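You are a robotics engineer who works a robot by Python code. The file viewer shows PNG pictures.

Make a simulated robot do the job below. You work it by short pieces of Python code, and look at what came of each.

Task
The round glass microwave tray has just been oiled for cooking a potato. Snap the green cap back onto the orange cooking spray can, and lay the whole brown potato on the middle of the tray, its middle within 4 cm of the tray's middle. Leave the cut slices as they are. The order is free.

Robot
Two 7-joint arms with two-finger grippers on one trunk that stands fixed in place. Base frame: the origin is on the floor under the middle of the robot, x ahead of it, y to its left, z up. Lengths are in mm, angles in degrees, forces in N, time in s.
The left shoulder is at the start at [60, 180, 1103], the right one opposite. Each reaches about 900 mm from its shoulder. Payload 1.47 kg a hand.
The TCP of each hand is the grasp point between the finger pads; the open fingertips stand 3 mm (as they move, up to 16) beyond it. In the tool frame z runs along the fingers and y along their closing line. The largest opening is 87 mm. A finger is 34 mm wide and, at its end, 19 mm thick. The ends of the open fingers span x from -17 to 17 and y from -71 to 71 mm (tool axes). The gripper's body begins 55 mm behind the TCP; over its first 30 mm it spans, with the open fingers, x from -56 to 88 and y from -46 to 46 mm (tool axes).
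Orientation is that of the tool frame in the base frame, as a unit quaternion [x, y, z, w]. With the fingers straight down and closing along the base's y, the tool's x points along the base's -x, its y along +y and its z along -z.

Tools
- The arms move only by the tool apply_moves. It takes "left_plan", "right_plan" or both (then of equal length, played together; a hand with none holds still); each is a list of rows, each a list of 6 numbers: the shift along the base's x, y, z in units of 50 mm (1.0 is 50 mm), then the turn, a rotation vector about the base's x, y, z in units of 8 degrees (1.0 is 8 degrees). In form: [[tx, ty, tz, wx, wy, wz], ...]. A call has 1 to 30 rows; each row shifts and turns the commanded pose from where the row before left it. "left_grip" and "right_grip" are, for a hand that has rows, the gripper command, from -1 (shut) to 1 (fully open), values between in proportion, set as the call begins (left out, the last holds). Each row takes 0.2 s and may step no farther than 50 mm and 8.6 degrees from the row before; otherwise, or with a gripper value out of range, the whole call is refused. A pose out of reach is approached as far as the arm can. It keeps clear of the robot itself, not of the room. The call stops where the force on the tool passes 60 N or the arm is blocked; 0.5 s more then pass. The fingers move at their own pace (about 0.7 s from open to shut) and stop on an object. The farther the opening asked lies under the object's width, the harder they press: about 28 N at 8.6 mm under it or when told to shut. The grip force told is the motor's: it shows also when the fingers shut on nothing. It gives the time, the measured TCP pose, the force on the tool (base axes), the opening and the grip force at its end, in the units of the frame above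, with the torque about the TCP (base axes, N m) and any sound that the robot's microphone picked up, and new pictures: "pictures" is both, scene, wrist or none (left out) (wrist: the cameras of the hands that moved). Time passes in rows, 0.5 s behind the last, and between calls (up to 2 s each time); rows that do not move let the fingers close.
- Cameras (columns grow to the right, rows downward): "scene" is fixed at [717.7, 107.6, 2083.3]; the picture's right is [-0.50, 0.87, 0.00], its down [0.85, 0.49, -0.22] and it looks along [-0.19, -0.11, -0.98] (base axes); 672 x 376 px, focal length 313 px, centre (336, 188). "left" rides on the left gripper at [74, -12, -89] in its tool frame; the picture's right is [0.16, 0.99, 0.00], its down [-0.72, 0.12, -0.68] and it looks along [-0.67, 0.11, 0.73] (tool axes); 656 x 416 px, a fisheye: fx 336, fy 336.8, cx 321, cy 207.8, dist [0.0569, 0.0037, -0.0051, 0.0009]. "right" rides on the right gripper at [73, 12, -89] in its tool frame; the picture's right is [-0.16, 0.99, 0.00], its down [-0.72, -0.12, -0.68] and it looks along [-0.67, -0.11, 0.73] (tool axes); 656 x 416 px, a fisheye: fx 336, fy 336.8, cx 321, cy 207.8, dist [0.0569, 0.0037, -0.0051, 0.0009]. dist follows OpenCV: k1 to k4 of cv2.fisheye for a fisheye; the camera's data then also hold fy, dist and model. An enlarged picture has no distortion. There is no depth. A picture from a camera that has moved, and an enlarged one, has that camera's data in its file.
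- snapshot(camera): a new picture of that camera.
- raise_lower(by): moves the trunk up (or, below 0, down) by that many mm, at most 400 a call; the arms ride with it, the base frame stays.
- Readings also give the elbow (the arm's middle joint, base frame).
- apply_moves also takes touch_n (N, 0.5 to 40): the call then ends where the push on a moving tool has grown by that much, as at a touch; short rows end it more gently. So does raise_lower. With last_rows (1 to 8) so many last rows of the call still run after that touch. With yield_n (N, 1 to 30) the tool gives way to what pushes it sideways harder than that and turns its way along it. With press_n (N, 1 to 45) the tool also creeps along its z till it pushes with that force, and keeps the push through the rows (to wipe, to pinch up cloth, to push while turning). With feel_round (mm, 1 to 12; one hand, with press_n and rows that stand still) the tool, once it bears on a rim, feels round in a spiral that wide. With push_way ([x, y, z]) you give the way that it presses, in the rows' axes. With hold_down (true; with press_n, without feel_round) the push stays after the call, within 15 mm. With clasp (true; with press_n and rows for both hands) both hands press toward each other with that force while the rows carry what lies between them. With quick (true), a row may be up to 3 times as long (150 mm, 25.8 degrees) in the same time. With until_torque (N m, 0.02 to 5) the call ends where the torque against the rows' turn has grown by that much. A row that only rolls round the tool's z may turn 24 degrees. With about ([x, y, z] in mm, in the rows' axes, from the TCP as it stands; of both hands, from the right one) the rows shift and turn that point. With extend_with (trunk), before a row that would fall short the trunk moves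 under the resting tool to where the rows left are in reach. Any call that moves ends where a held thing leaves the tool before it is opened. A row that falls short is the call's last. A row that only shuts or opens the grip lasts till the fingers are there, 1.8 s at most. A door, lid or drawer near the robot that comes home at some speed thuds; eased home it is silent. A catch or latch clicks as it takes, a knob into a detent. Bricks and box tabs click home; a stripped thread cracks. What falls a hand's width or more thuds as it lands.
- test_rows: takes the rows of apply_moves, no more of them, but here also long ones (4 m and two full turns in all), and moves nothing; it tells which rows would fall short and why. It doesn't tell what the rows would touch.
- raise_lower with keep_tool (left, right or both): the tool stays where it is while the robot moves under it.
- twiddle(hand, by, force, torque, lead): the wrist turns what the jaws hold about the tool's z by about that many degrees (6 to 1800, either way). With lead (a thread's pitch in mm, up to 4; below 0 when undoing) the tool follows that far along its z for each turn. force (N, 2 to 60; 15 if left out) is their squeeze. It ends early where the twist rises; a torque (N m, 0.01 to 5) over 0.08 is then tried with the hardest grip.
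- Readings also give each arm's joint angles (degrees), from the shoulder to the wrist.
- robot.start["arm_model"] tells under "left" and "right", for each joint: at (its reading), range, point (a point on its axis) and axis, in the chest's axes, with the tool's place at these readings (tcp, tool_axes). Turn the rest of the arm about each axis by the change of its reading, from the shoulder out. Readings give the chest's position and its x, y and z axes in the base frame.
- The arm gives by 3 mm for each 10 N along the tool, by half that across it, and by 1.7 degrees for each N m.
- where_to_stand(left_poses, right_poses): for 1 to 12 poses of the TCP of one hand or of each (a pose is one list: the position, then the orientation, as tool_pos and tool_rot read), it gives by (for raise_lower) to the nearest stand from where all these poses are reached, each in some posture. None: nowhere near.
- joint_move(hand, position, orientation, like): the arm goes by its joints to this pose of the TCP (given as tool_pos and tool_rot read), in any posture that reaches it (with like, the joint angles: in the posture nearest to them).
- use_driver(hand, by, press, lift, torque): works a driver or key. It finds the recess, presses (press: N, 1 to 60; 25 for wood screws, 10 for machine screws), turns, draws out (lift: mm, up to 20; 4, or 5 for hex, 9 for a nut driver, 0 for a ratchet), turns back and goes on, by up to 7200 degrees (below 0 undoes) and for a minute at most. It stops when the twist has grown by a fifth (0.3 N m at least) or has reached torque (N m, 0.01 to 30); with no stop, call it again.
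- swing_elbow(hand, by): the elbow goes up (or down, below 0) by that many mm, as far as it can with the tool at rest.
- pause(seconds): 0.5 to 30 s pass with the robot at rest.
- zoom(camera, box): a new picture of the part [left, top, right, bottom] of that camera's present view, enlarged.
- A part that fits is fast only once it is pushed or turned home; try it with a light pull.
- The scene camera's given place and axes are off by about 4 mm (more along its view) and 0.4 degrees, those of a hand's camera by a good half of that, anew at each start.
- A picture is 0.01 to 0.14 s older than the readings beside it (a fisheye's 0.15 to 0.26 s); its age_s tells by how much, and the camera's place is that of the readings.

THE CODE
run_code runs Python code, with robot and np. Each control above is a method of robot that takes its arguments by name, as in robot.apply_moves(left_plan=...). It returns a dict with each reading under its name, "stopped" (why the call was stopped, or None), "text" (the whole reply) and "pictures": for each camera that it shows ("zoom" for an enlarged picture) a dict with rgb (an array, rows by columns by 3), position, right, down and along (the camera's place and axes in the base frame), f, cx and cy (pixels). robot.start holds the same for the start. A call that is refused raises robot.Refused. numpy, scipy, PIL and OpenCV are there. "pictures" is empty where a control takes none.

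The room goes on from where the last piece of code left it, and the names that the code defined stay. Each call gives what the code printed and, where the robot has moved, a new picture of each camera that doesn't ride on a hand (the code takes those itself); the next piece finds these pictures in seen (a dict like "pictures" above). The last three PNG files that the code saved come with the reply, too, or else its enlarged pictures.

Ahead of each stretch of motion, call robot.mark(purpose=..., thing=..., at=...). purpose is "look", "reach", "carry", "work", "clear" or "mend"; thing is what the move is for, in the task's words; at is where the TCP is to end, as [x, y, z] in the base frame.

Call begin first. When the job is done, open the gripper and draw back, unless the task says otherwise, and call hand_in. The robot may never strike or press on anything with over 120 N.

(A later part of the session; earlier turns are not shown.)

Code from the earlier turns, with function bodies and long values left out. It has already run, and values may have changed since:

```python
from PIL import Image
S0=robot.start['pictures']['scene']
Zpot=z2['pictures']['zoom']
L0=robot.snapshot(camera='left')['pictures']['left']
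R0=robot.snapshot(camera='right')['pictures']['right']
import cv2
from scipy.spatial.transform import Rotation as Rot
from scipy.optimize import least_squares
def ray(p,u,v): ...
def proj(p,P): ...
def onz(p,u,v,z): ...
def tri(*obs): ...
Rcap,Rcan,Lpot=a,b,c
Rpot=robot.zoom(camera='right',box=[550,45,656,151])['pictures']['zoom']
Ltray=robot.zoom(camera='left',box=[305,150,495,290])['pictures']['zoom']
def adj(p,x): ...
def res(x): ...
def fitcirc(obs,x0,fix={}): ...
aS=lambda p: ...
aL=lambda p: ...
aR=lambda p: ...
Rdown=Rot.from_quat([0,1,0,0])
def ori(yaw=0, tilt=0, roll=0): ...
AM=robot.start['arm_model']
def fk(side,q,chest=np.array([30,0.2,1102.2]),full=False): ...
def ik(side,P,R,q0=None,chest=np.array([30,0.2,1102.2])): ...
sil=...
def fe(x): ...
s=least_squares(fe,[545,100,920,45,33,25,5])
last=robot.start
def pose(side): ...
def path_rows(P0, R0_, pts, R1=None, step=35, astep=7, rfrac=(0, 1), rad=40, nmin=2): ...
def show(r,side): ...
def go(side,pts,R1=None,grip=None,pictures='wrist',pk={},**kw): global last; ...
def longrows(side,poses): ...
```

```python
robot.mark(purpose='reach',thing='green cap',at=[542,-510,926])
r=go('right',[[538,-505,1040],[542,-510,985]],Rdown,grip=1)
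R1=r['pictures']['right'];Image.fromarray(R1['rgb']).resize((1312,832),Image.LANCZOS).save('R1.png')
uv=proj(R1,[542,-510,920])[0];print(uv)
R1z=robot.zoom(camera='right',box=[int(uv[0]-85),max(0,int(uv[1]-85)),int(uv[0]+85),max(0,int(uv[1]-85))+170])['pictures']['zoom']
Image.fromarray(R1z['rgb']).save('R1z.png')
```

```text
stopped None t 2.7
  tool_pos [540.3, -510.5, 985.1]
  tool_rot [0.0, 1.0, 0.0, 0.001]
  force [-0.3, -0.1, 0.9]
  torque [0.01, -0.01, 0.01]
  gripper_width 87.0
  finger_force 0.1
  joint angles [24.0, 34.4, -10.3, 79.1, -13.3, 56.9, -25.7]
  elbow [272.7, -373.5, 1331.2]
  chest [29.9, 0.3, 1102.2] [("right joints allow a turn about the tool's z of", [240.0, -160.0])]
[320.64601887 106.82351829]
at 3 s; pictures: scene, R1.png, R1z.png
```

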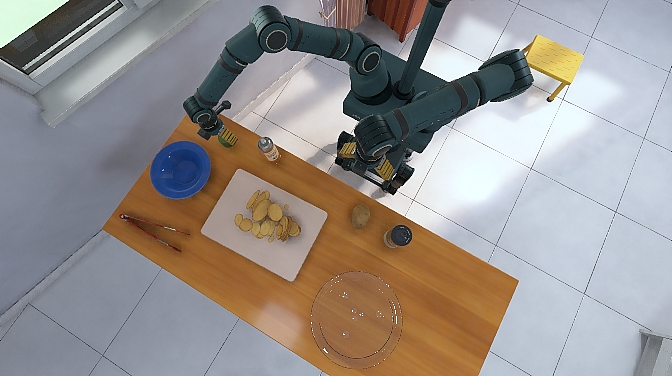

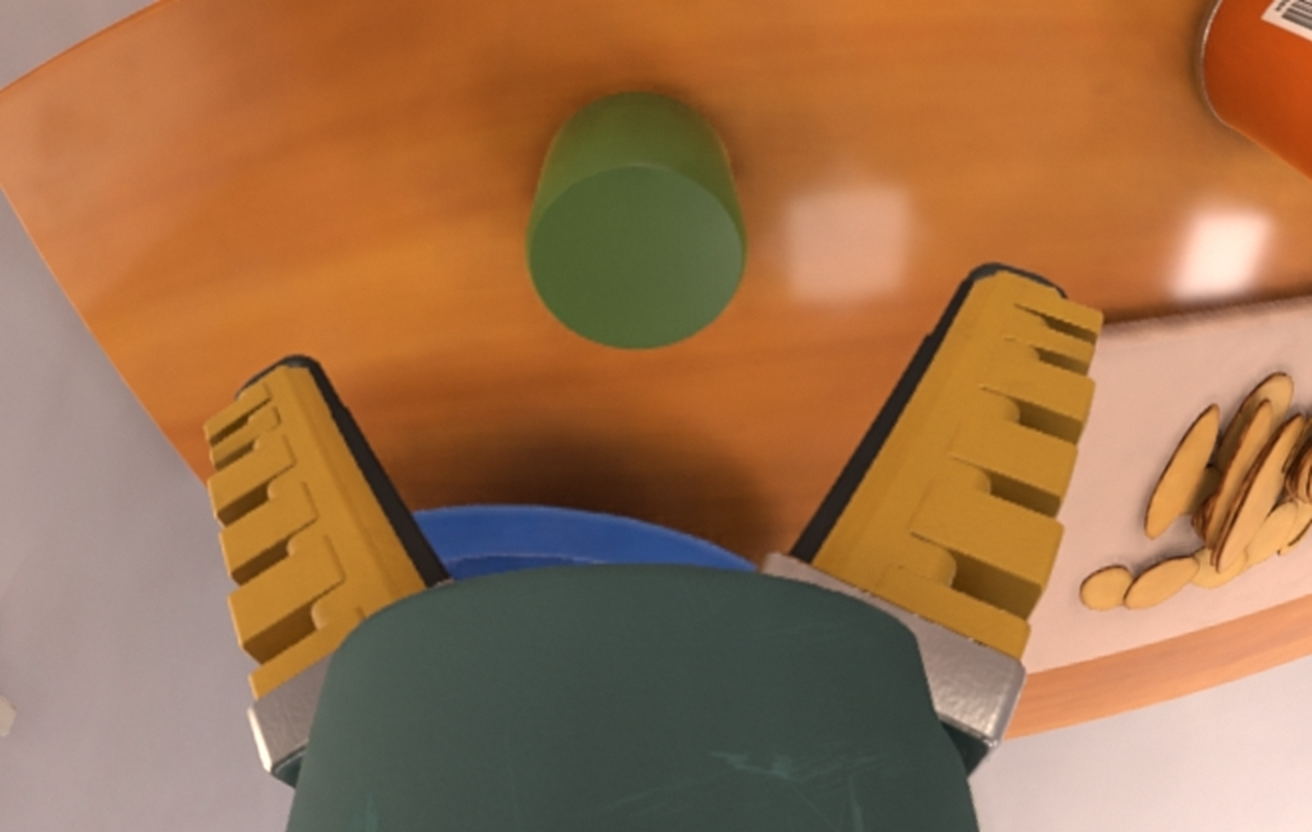

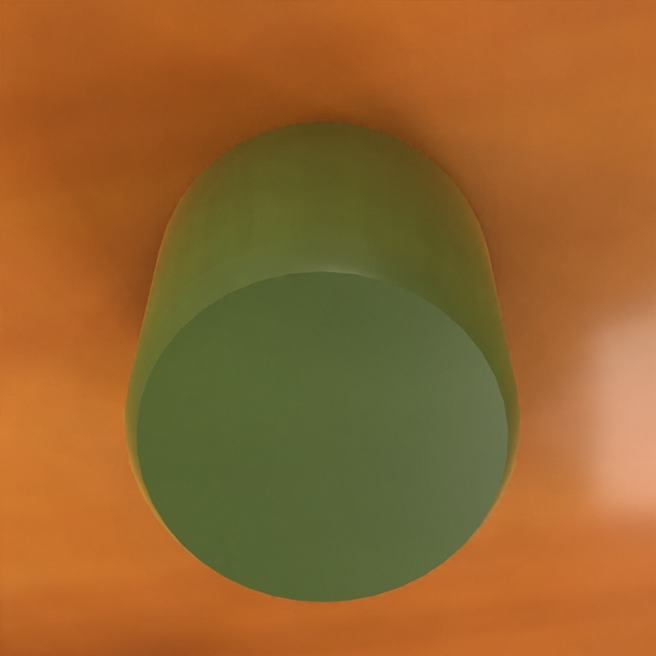

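```python
top0=[(211,375),(235,325),(290,308),(360,325),(410,370),(430,425),(410,475),(345,495),(280,478),(230,430)]
top1=[(137,440),(160,357),(225,296),(322,271),(420,296),(483,355),(508,440),(480,522),(410,582),(322,602),(235,582),(165,522)]
base0=[(275,230),(305,207),(345,199),(400,212),(450,250),(475,295),(478,335)]
base1=[(170,222),(200,175),(255,135),(325,121),(395,135),(450,175),(482,225)]
for A in (lambda p:p,aR):
    print('top',fitcirc([(A(Rcap),top0),(A(R1z),top1)],[542,-510,942,24]))
    print('base',fitcirc([(A(Rcap),base0),(A(R1z),base1)],[542,-510,895,26]))
print(R1z['position'],R1['position'])
```

```text
top (array([ 543.1, -511.2,  943.8,   23.6]), 0.38)
base (array([ 542.2, -510.8,  898.4,   26. ]), 0.14)
top (array([ 542.1, -510.3,  942.1,   23.7]), 0.32)
base (array([ 541.1, -509.9,  897.4,   26.1]), 0.14)
[ 468.3 -498.2 1075.2] [ 468.3 -498.2 1075.2]
at 3 s; pictures: none, as the robot has not moved
```

```python
robot.mark(purpose='reach',thing='green cap',at=[542.3,-510.7,926])
r=go('right',[[542.3,-510.7,926]],None,pictures='wrist',pk=dict(step=22))
R2=r['pictures']['right'];Image.fromarray(R2['rgb']).resize((1312,832),Image.LANCZOS).save('R2.png')
R2z=robot.zoom(camera='right',box=[205,80,445,320])['pictures']['zoom'];Image.fromarray(R2z['rgb']).save('R2z.png')
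P2=pose('right')
```

```text
stopped None t 4.0
  tool_pos [543.6, -510.1, 926.5]
  tool_rot [0.0, 1.0, 0.0, 0.001]
  force [0.1, 0.9, 0.1]
  torque [0.03, 0.02, 0.0]
  gripper_width 87.0
  finger_force 0.1
  joint angles [25.7, 39.5, -10.4, 79.8, -13.1, 50.8, -25.7]
  elbow [291.9, -378.3, 1305.9]
  chest [30.0, 0.3, 1102.2] [("right joints allow a turn about the tool's z of", [240.0, -170.0])]
at 4 s; pictures: scene, R2.png, R2z.png
```

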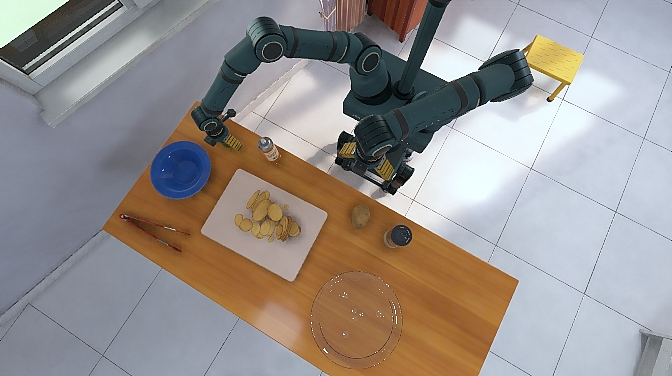

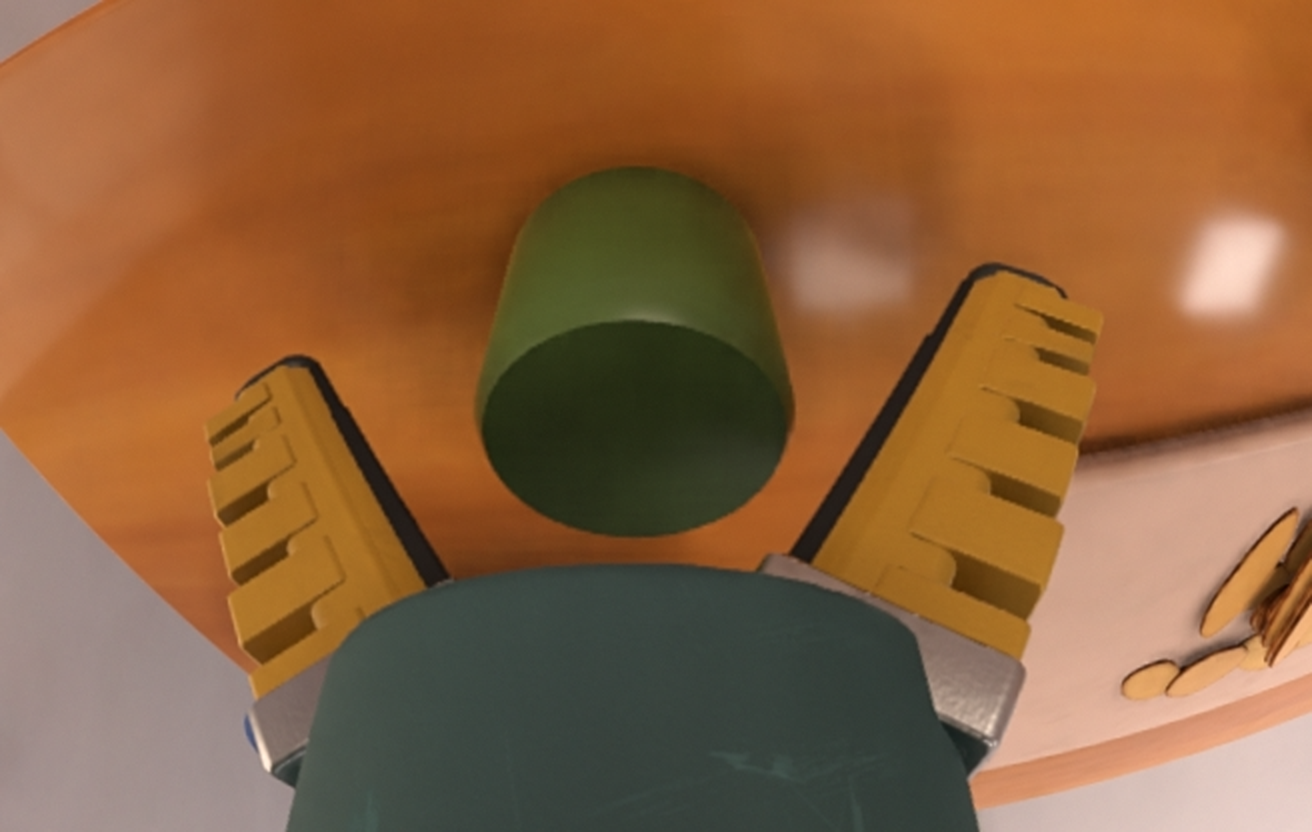

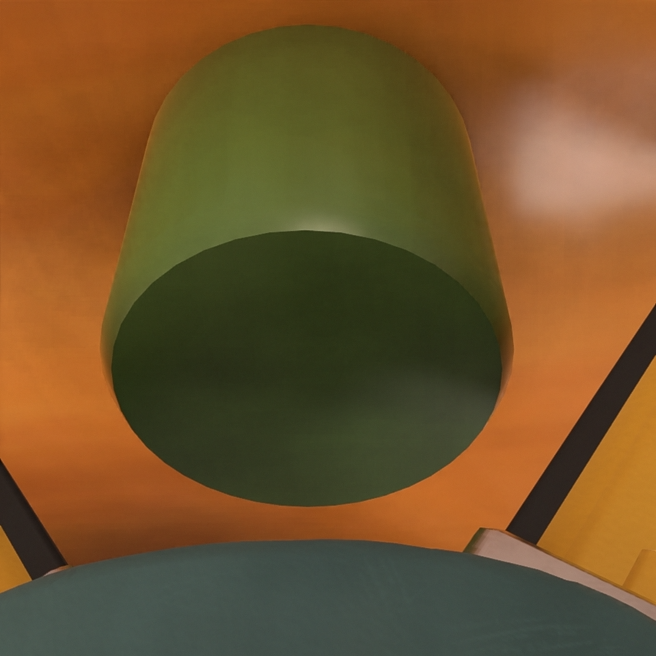

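```python
top2=[(112,368),(135,302),(200,253),(307,230),(415,253),(478,302),(502,368),(478,434),(410,485),(307,507),(205,485),(135,434)]
base2=[(163,105),(190,68),(240,38),(310,25),(380,39),(430,69),(458,108)]
print('top',fitcirc([(Rcap,top0),(R1z,top1),(R2z,top2)],[542,-510,942,24]))
print('base',fitcirc([(Rcap,base0),(R1z,base1),(R2z,base2)],[542,-510,895,26]))
last=robot.apply_moves(right_plan=[[0]*6],right_grip=-1,pictures='wrist');show(last,'right')
R3z=robot.zoom(camera='right',box=[205,80,445,320])['pictures']['zoom'];Image.fromarray(R3z['rgb']).save('R3z.png')
P3=pose('right')
```

```text
top (array([ 542.2, -510.7,  946. ,   23.2]), 0.6)
base (array([ 542.6, -510.8,  898.7,   25.8]), 0.71)
stopped None t 5.3
  tool_pos [543.2, -510.3, 926.1]
  tool_rot [0.0, 1.0, 0.0, 0.001]
  force [0.8, -0.1, 0.0]
  torque [0.01, -0.02, 0.0]
  gripper_width 50.2
  finger_force 24.6
  joint angles [25.7, 39.5, -10.4, 79.9, -13.1, 50.7, -25.7]
  elbow [291.5, -380.7, 1302.6]
  chest [30.0, 0.2, 1102.2] [('left_mean force', [0.0, -0.17, -0.04]), ('right_mean force', [0.15, -0.17, -0.24]), ("right joints allow a turn about the tool's z of", [240.0, -170.0])]
at 5 s; pictures: scene, R3z.png
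```

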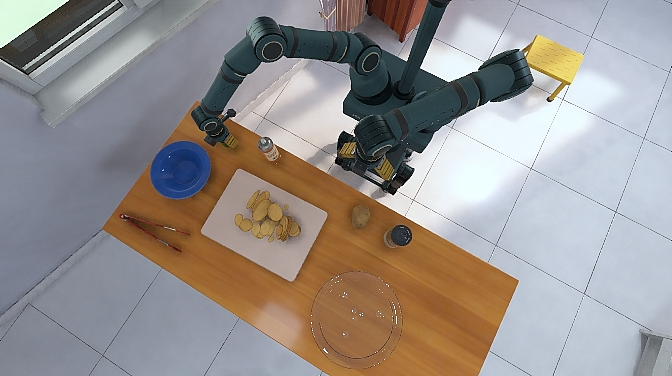

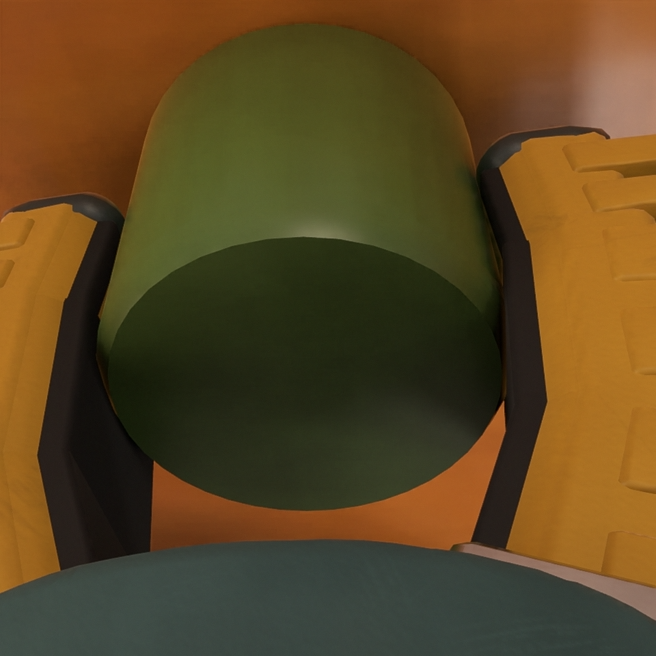

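```python
cmd={'right':(np.array([544.0,-510.2,925.9]),Rdown),'left':(np.array(robot.start['left_tool_pos']),Rdown)}
def go(side,pts,R1=None,grip=None,pictures='wrist',pk={},**kw):
    global last
    P,R=cmd[side];rows=path_rows(P,R,pts,R1,**pk)
    a={side+'_plan':rows}
    if grip is not None: a[side+'_grip']=grip
    if pictures: a['pictures']=pictures
    last=robot.apply_moves(**a,**kw);show(last,side)
    cmd[side]=pose(side) if last['stopped'] else (np.array(pts[-1],float),R if R1 is None else R1)
    return last
robot.mark(purpose='carry',thing='green cap',at=[508,-313,1076])
r=go('right',[[543,-508,1020],[522,-410,1150],[508.5,-313,1148]],None,pk=dict(rad=70))
R4=r['pictures']['right'];Image.fromarray(R4['rgb']).resize((1312,832),Image.LANCZOS).save('R4.png')
R4z=robot.zoom(camera='right',box=[205,80,445,320])['pictures']['zoom'];Image.fromarray(R4z['rgb']).save('R4z.png')
R4c=robot.zoom(camera='right',box=[240,10,400,170])['pictures']['zoom'];Image.fromarray(R4c['rgb']).save('R4c.png')
P4=pose('right')
```

```text
stopped None t 8.2
  tool_pos [507.5, -313.0, 1148.6]
  tool_rot [0.0, 1.0, 0.0, 0.002]
  force [0.2, 1.1, 0.3]
  torque [-0.01, 0.05, -0.01]
  gripper_width 46.2
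  finger_force 26.8
  joint angles [0.5, 13.4, -6.0, 96.2, -19.9, 69.3, 0.6]
  elbow [179.0, -303.5, 1426.7]
  chest [30.1, 0.1, 1102.2] [("right joints allow a turn about the tool's z of", [180.0, -180.0])]
at 8 s; pictures: scene, R4.png, R4z.png, R4c.png
```

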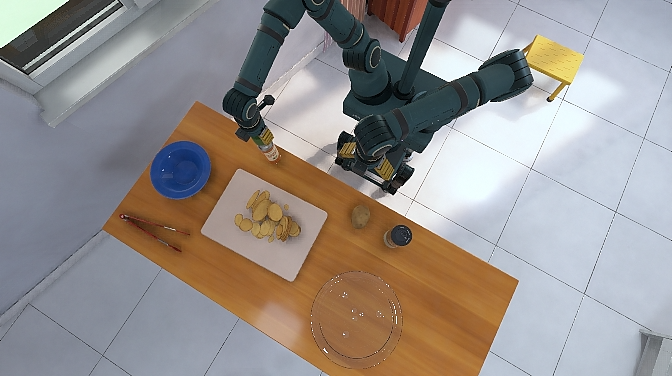

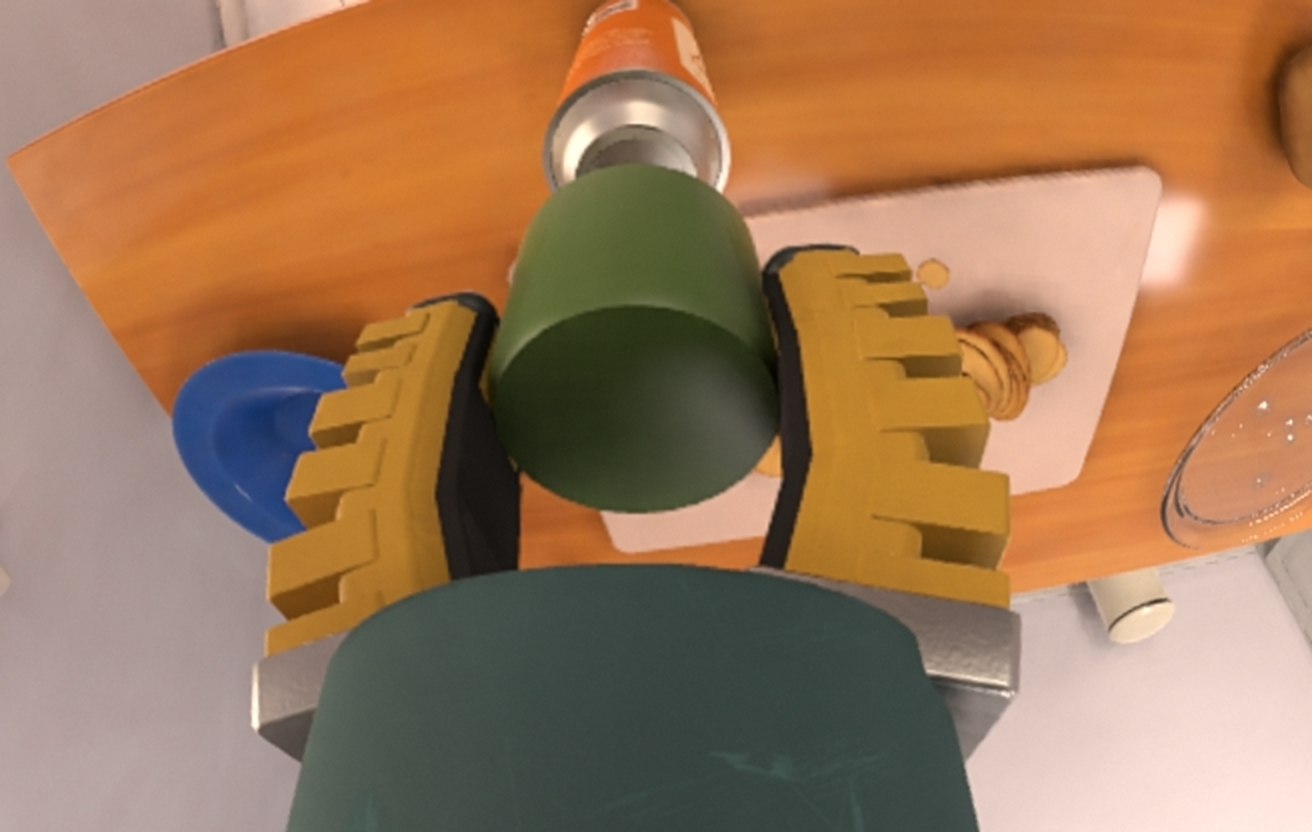

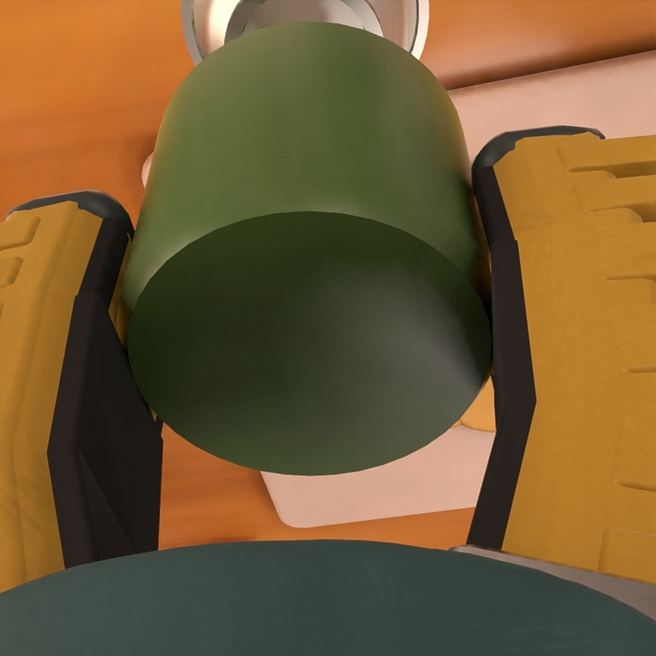

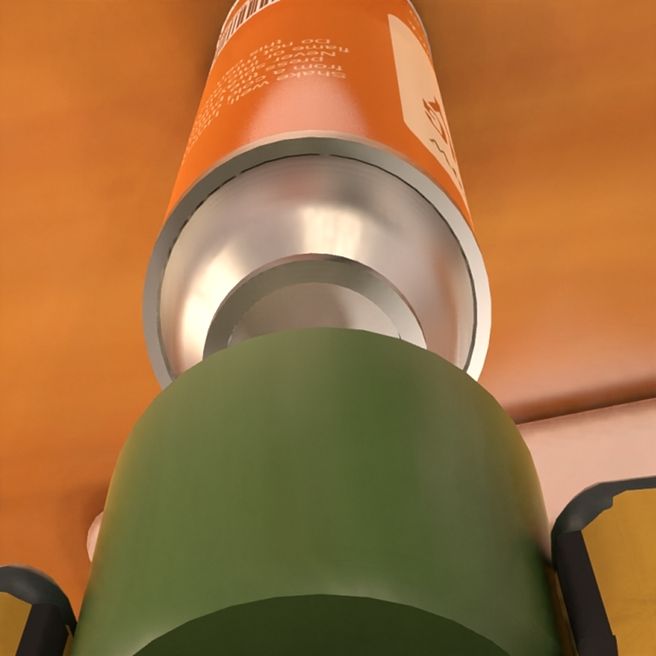

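```python
rr=robot.zoom(camera='right',box=[205,80,445,320]);R5z=rr['pictures']['zoom'];print(rr['text'][:600])
print('diff',np.abs(R5z['rgb'].astype(int)-R4z['rgb']).mean())
uv=proj(L0,[508,-313,1110])[0];print(uv)
L5=robot.zoom(camera='left',box=[0,20,100,120])['pictures']['zoom']
S5=robot.zoom(camera='scene',box=[210,105,320,168])['pictures']['zoom']
```

```text
2.53 times; it has an f, cx and cy of its own
diff 1.345440152191156
[-23.53892393  85.49888118]
at 8 s; pictures: 090_zoom.png, 091_zoom.png, 092_zoom.png
```

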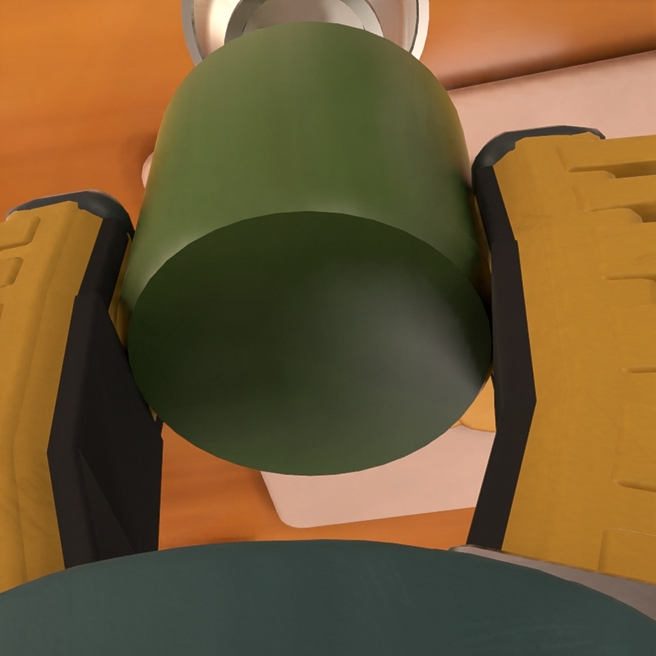

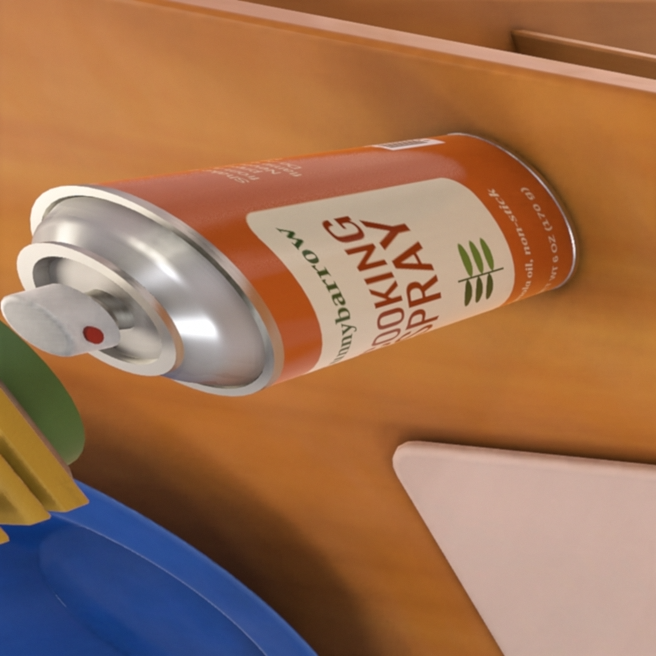

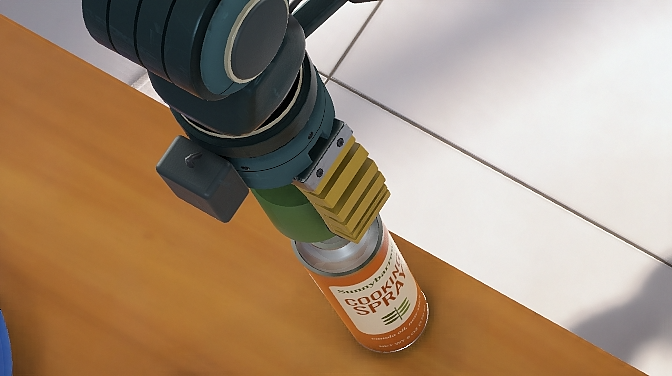

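```python
from scipy.ndimage import map_coordinates,gaussian_filter
def circ(c,r,R,ang): 
    a=np.radians(ang);return np.array(c)+R.apply(np.stack([r*np.cos(a),r*np.sin(a),0*a],1))
def edges(p,c,r,R,ang,w=6):
    im=gaussian_filter(p['rgb'].astype(float),(0.8,0.8,0))
    uv=proj(p,circ(c,r,R,ang));t=proj(p,circ(c,r,R,ang+.5))-uv;t/=np.linalg.norm(t,axis=1)[:,None];n=np.c_[t[:,1],-t[:,0]]
    ss=np.arange(-w,w+.01,.25);out=[]
    for q,m in zip(uv,n):
        pts=q+ss[:,None]*m
        v=np.stack([map_coordinates(im[...,k],[pts[:,1],pts[:,0]],order=1) for k in range(3)],1)
        g=np.linalg.norm(v[6:]-v[:-6],axis=1);out.append(pts[3+g.argmax()])
    return np.array(out)
def cres(p,pts,c,r,R):
    n=R.apply([0,0,1]);o=[]
    for u,v in pts:
        a,d=ray(p,u,v);Q=a+d*((c-a)@n)/(d@n);o.append(np.linalg.norm(Q-c)-r)
    return o
I=Rot.identity()
aT=np.arange(0,360,10.);aB=np.arange(105,240,6.)
x,_=fitcirc([(R2z,top2)],[542,-510,945,23.4],{2:945});eT2=edges(R2z,x[:3],x[3],I,aT);xt=fitcirc([(R2z,eT2)],x,{2:945});print(xt)
x,_=fitcirc([(R2z,base2)],[542,-510,898.5,26],{2:898.5});eB2=edges(R2z,x[:3],x[3],I,aB);xb=fitcirc([(R2z,eB2)],x,{2:898.5});print(xb)
# model from R2z: same axis
def f(x): return cres(R2z,eT2,np.array([x[0],x[1],945]),x[2],I)+cres(R2z,eB2,np.array([x[0],x[1],945-x[4]]),x[3],I)
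s=least_squares(f,[542,-510,23.4,26,46]);print('model',s.x.round(2),np.std(s.fun),'tcp',P2[0]);rt,rb,h=s.x[2:]
def capfit(p,tp,bp,x0):
    def f(x):
        R=Rot.from_rotvec(np.radians([x[3],x[4],0]));c=x[:3]
        return cres(p,tp,c+R.apply([0,0,h]),rt,R)+cres(p,bp,c,rb,R)
    s=least_squares(f,x0,loss='soft_l1',f_scale=.15);return s.x,np.std(s.fun)
def caprefit(p,x,w=6):
    for k in range(2):
        R=Rot.from_rotvec(np.radians([x[3],x[4],0]))
        tp=edges(p,x[:3]+R.apply([0,0,h]),rt,R,np.r_[np.arange(-60,50,6.),np.arange(115,240,6.)],w);bp=edges(p,x[:3],rb,R,aB,w)
        x,e=capfit(p,tp,bp,x);w=3
    return x,e
top4=[(128,345),(150,281),(215,230),(310,211),(405,231),(468,281),(491,345),(465,409),(400,457),(310,475),(220,457),(155,412)]
base4=[(166,105),(196,64),(245,34),(312,22),(383,38),(430,70),(455,108)]
x,e=capfit(R5z,top4,base4,[507,-313,1115,0,0]);print(x.round(2),e)
x4,e=caprefit(R5z,x);print('cap',x4.round(2),e,'tcp',P4[0])
rim4=[(143,310),(155,243),(190,185),(250,145),(320,130),(390,146),(448,192),(480,250),(492,315),(482,370),(158,380)]
rim0=[(195,470),(215,402),(260,360),(330,344),(395,368),(430,415),(434,460),(410,515),(210,515),(250,550)]
print('rim',fitcirc([(Rcan,rim0),(R4c,rim4)],[508,-313,1048,27.4]), fitcirc([(R4c,rim4)],[508,-313,1048,27.4],{2:1049.5}))
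print('rim inner',fitcirc([(R4c,[(159,310),(170,252),(200,205),(255,166),(322,154),(385,170),(438,210),(466,260),(475,315),(466,368)]),(Rcan,[(205,470),(224,413),(265,377),(330,361),(385,383),(418,425),(420,465),(402,505),(220,512)])],[508,-313,1048,25]))
print('cup',fitcirc([(R4c,[(203,355),(215,315),(250,274),(315,254),(380,274),(415,313),(427,348)]),(Rcan,[(249,505),(265,463),(300,439),(335,432),(380,450),(402,490),(392,525),(265,545)])],[508,-313,1065,16]))
```

```text
(array([ 543.9, -511.1,  945. ,   23.2]), 0.06)
(array([ 544.3, -511.2,  898.5,   26.2]), 0.03)
model [ 543.88 -511.07   23.23   26.03   45.74] 0.04827924499644011 tcp [ 543.6 -510.1  926.5]
[ 5.10490e+02 -3.13310e+02  1.11293e+03 -6.00000e-02  2.10000e-01] 0.08017051021115812
cap [ 5.10440e+02 -3.13190e+02  1.11313e+03  1.20000e-01  8.00000e-02] 0.03546036635495856 tcp [ 507.5 -313.  1148.6]
rim (array([ 509.4, -314.4, 1049.9,   27.7]), 0.5) (array([ 509.2, -314.3, 1049.5,   27.6]), 0.16)
rim inner (array([ 509.2, -314.6, 1051.1,   24.8]), 0.41)
cup (array([ 509.3, -314.5, 1067.1,   16.7]), 0.21)
at 8 s; pictures: none, as the robot has not moved
```

```python
robot.mark(purpose='carry',thing='green cap',at=[507.3,-314.2,1086])
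r=go('right',[[507.6,-314.2,1093]],None,pk=dict(step=15),touch_n=4)
R6z=robot.zoom(camera='right',box=[205,50,445,290])['pictures']['zoom']
L6=robot.zoom(camera='left',box=[0,20,70,100])['pictures']['zoom']
S6=robot.zoom(camera='scene',box=[210,105,320,168])['pictures']['zoom']
P6=pose('right')
x6,e=caprefit(R6z,x4+np.r_[P6[0]-P4[0],0,0]);print('cap',np.round(x6,2).tolist(),e)
```

```text
stopped None t 11.0
  tool_pos [506.0, -314.4, 1092.4]
  tool_rot [0.0, 1.0, 0.0, 0.002]
  force [-0.4, -0.6, -0.1]
  torque [-0.01, -0.02, 0.01]
  gripper_width 46.2
  finger_force 27.3
  joint angles [2.3, 16.0, -7.0, 101.7, -20.5, 60.7, 0.8]
  elbow [196.6, -305.5, 1417.9]
  chest [29.9, 0.2, 1102.2] [("right joints allow a turn about the tool's z of", [180.0, -180.0])]
cap [508.68, -314.94, 1057.2, 0.1, 0.21] 0.07145418573609086
at 11 s; pictures: scene, 094_zoom.png, 095_zoom.png, 096_zoom.png
```

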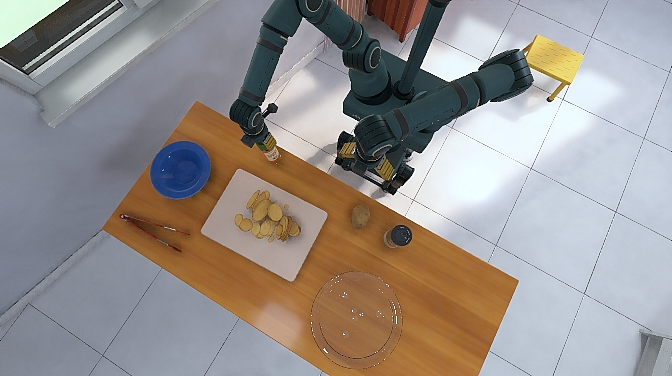

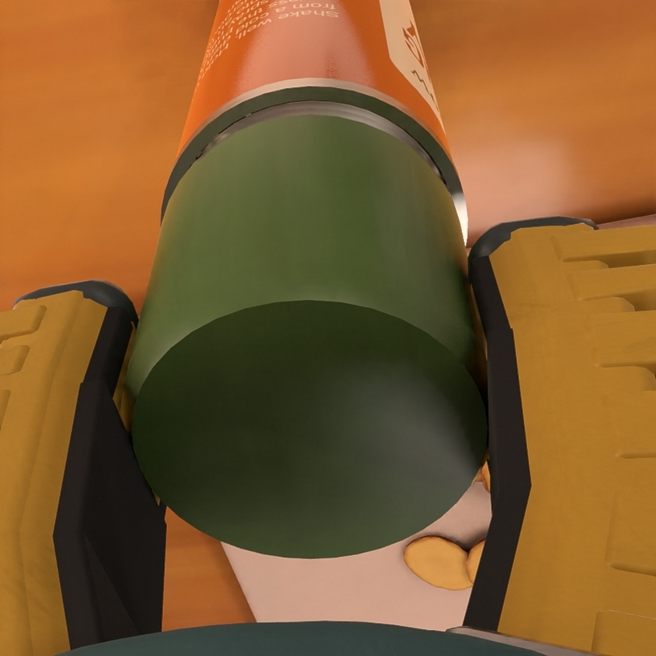

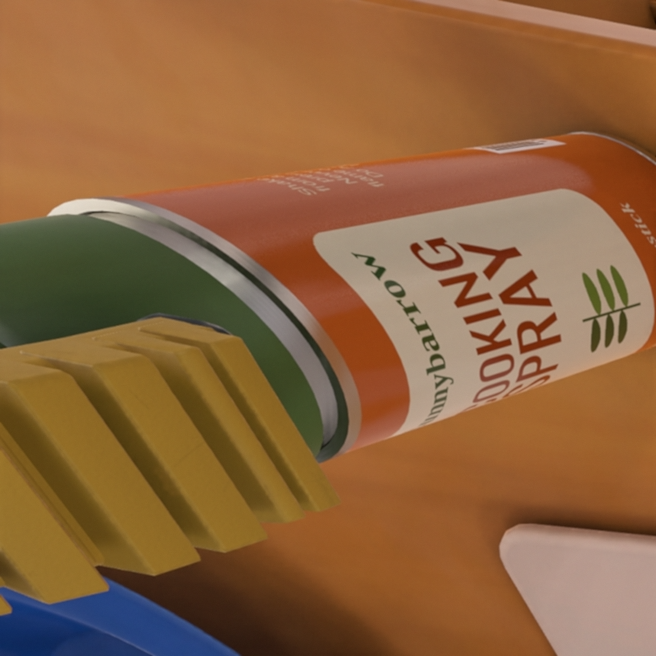

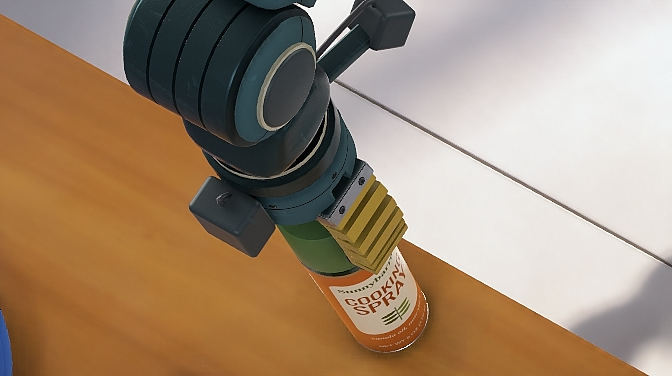

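```python
cb=[(100,219),(150,243),(200,271),(250,310),(295,365),(318,410),(323,440)]
rm=[(52,210),(85,199),(150,212),(220,250),(280,303),(330,368),(348,420),(335,455)]
for z in (1055,1057,1059): print('cap',fitcirc([(aL(L6),cb)],[508,-313,z,26],{2:z,3:26}))
for z in (1049,1051,1053): print('rim',fitcirc([(aL(L6),rm)],[508,-313,z,27.3],{2:z,3:27.3}))
print('rim R6',fitcirc([(R6z,[(161,215),(178,158),(230,100),(320,78),(400,100),(450,160),(468,230)]),(R4c,rim4)],[509,-314,1050,27.6],{2:1049.5}),fitcirc([(R6z,[(161,215),(178,158),(230,100),(320,78),(400,100),(450,160),(468,230)])],[509,-314,1050,27.6],{2:1049.5,3:27.6}))
im=L6['rgb'].copy()
for c,r_,col in (([507.8,-313.1,1057],26,(255,255,0)),([507.8,-313.1,1050],27.3,(0,255,255))):
    for u,v in proj(aL(L6),circ(c,r_,I,np.arange(0,360,4.))): cv2.circle(im,(int(round(u)),int(round(v))),1,col,-1)
Image.fromarray(im).crop((0,150,420,500)).resize((1260,1050),Image.LANCZOS).save('o.png')
```

```text
cap (array([ 509.6, -315.2, 1055. ,   26. ]), 0.39)
cap (array([ 508.9, -313.2, 1057. ,   26. ]), 0.36)
cap (array([ 508.2, -311.2, 1059. ,   26. ]), 0.35)
rim (array([ 508.1, -315. , 1049. ,   27.3]), 0.19)
rim (array([ 507.4, -313. , 1051. ,   27.3]), 0.2)
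rim (array([ 506.8, -311. , 1053. ,   27.3]), 0.24)
rim R6 (array([ 508.6, -314.3, 1049.5,   27.5]), 0.49) (array([ 508. , -314.3, 1049.5,   27.6]), 0.38)
at 11 s; pictures: o.png
```

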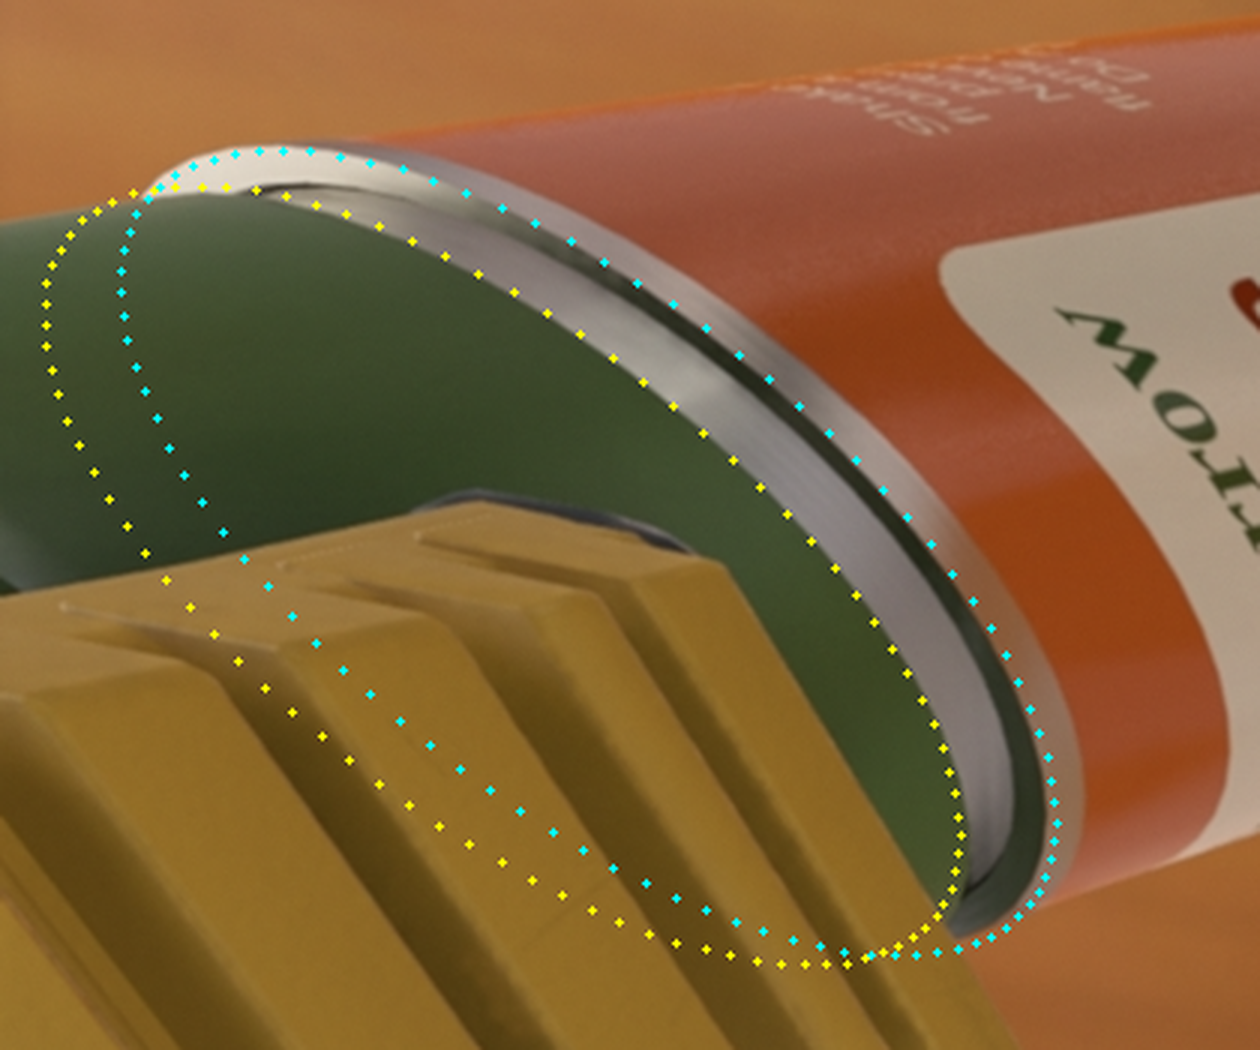

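```python
robot.mark(purpose='work',thing='green cap',at=[505.5,-314.1,1080])
rows=[[-0.8/50,0.3/50,-2/50,0,0,0]]+[[0,0,-1.5/50,0,0,0]]*8
last=robot.apply_moves(right_plan=rows,touch_n=6);show(last,'right');print(last['text'][-400:])
R7z=robot.zoom(camera='right',box=[205,50,445,290])['pictures']['zoom']
L7=robot.zoom(camera='left',box=[0,20,70,100])['pictures']['zoom']
P7=pose('right')
x7,e=caprefit(R7z,x6+np.r_[P7[0]-P6[0],0,0]);print('cap',np.round(x7,2).tolist(),e)
```

```text
stopped stopped in row 5 (right hand): the force on the tool changed by as much as was asked; the commanded pose now lies on the row's line, as far along as the tool got t 12.5
  tool_pos [504.5, -314.1, 1090.4]
  tool_rot [0.0, 1.0, 0.0, 0.002]
  force [0.2, -1.4, 1.0]
  torque [-0.01, -0.04, 0.02]
  gripper_width 46.2
  finger_force 27.6
  joint angles [2.4, 16.2, -7.1, 102.2, -20.6, 60.1, 1.0]
  elbow [198.7, -307.2, 1416.5]
  chest [29.9, 0.2, 1102.2] [("right joints allow a turn about the tool's z of", [240.0, -180.0]), ('stopped in row 5 (right hand)', "the force on the tool changed by as much as was asked; the commanded pose now lies on the row's line, as far along as the tool got")]
8.7, -307.2, 1416.5]
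right joints allow a turn about the tool's z of: [240.0, -180.0]
trunk travel left (down, up): [-103.0, 127.0]
chest position: [29.9, 0.2, 1102.2]
chest axes: [[1.0, 0.0, 0.0001], [0.0, 1.0, 0.0], [-0.0001, 0.0, 1.0]]
stopped in row 5 (right hand): the force on the tool changed by as much as was asked; the commanded pose now lies on the row's line, as far along as the tool got
cap [506.51, -314.94, 1054.55, -0.32, 1.44] 0.11132603150735275
at 12 s; pictures: scene, 099_zoom.png, 100_zoom.png
```

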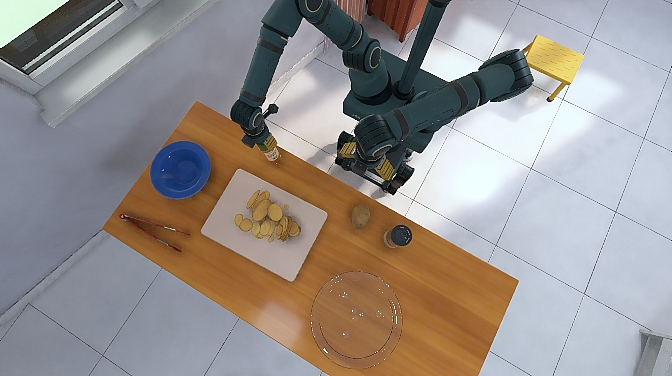

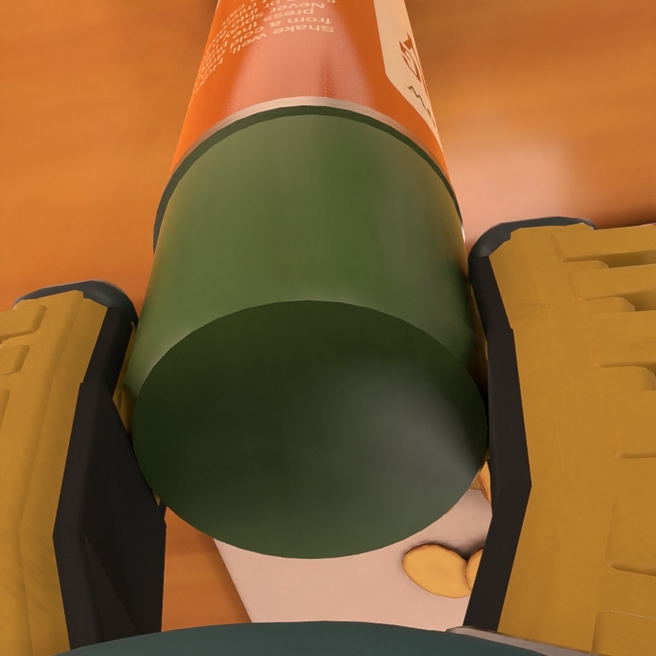

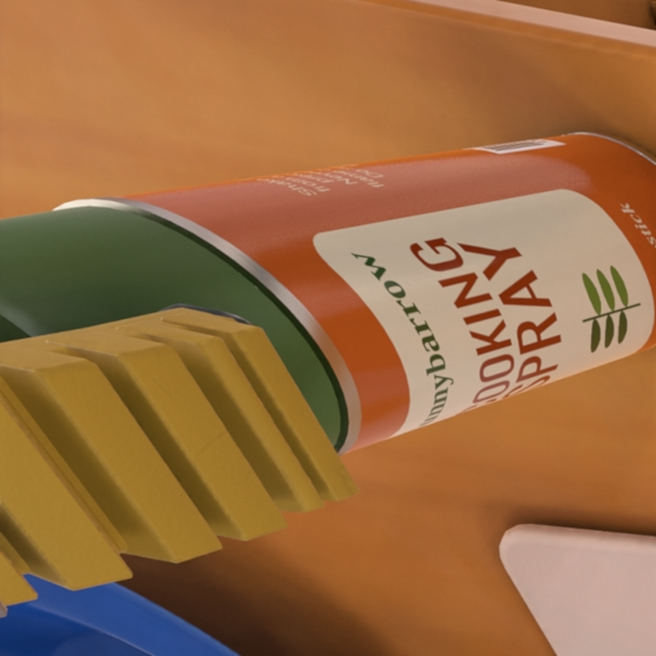

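```python
robot.mark(purpose='work',thing='green cap',at=[505,-314,1082])
last=robot.apply_moves(right_plan=[[0]*6]*8,press_n=30);print(last['text'])
R8z=robot.zoom(camera='right',box=[205,50,445,290])['pictures']['zoom']
L8=robot.zoom(camera='left',box=[0,20,70,100])['pictures']['zoom']
P8=pose('right')
```

```text
time: 14.4
left_tool_pos: [461.4, 42.4, 1277.0]
left_tool_rot: [0.0, 1.0, 0.0, 0.001]
left_force: [0.5, -0.4, -0.3]
left_mean force: [-0.04, -0.07, -0.05]
left_torque: [0.01, 0.0, -0.03]
left_gripper_width: 87.0
left_finger_force: 0.1
left_joint angles: [-30.2, 16.8, 2.6, 86.8, -17.5, 87.7, 35.2]
left_elbow: [179.7, 225.8, 1443.8]
right_tool_pos: [506.1, -312.1, 1076.1]
right_tool_rot: [0.0, 1.0, -0.001, 0.005]
right_force: [-0.9, -0.6, 21.3]
right_mean force: [-0.75, -1.78, 18.43]
right_torque: [-0.03, 0.08, 0.0]
right_gripper_width: 49.7
right_finger_force: 26.5
right_joint angles: [2.8, 17.0, -7.3, 103.2, -20.9, 57.6, 1.1]
right_elbow: [203.0, -307.4, 1417.2]
right joints allow a turn about the tool's z of: [240.0, -180.0]
trunk travel left (down, up): [-103.0, 127.0]
chest position: [28.5, -0.2, 1103.1]
chest axes: [[1.0, 0.0, 0.0013], [0.0, 1.0, -0.0005], [-0.0013, 0.0005, 1.0]]
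heard: snap
at 14 s; pictures: scene, 103_zoom.png, 104_zoom.png
```

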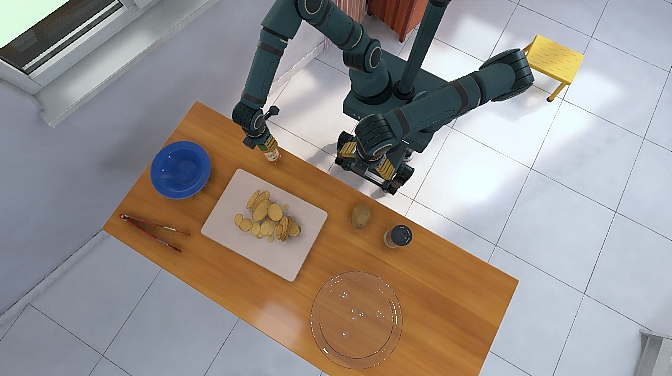

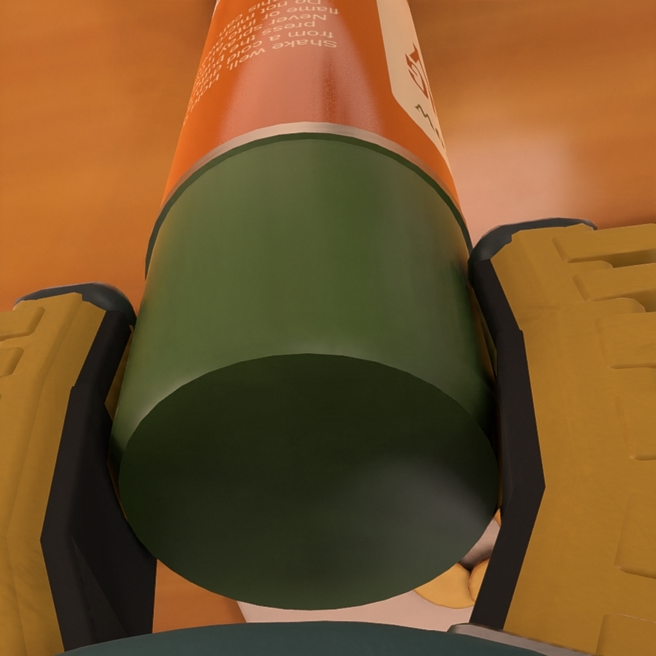

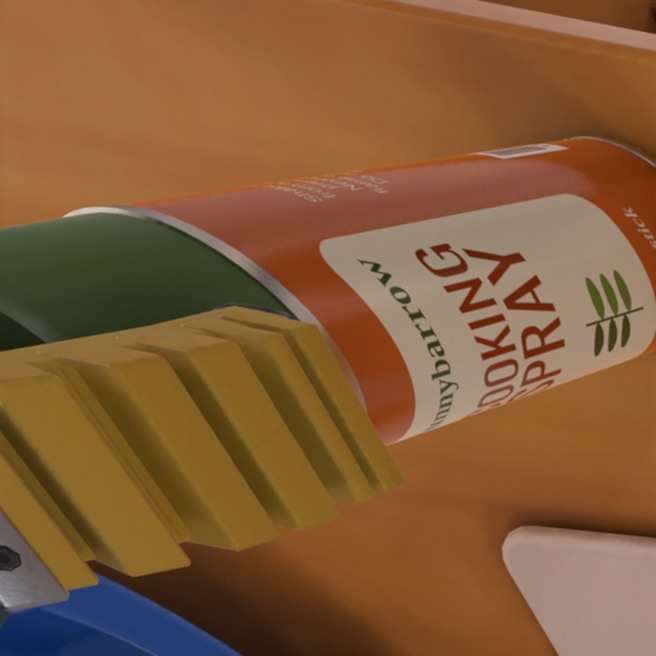

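```python
robot.mark(purpose='work',thing='green cap',at=[505,-314,1092])
last=robot.apply_moves(right_plan=[[0,0,3.5/50,0,0,0]]*6+[[0]*6]*3);show(last,'right')
R9z=robot.zoom(camera='right',box=[205,50,445,290])['pictures']['zoom']
L9=robot.zoom(camera='left',box=[0,20,70,100])['pictures']['zoom']
```

```text
stopped None t 16.3
  tool_pos [506.3, -313.5, 1086.8]
  tool_rot [0.0, 1.0, 0.001, 0.001]
  force [-0.3, 0.0, -2.6]
  torque [0.01, -0.01, -0.02]
  gripper_width 49.1
  finger_force 27.3
  joint angles [2.4, 16.3, -7.2, 102.3, -20.6, 59.7, 1.0]
  elbow [198.4, -306.9, 1417.2]
  chest [29.9, -0.8, 1103.1] [('left_mean force', [0.25, -0.18, -0.01]), ('right_mean force', [-0.15, 0.53, -2.38]), ("right joints allow a turn about the tool's z of", [240.0, -180.0])]
at 16 s; pictures: scene, 107_zoom.png, 108_zoom.png
```

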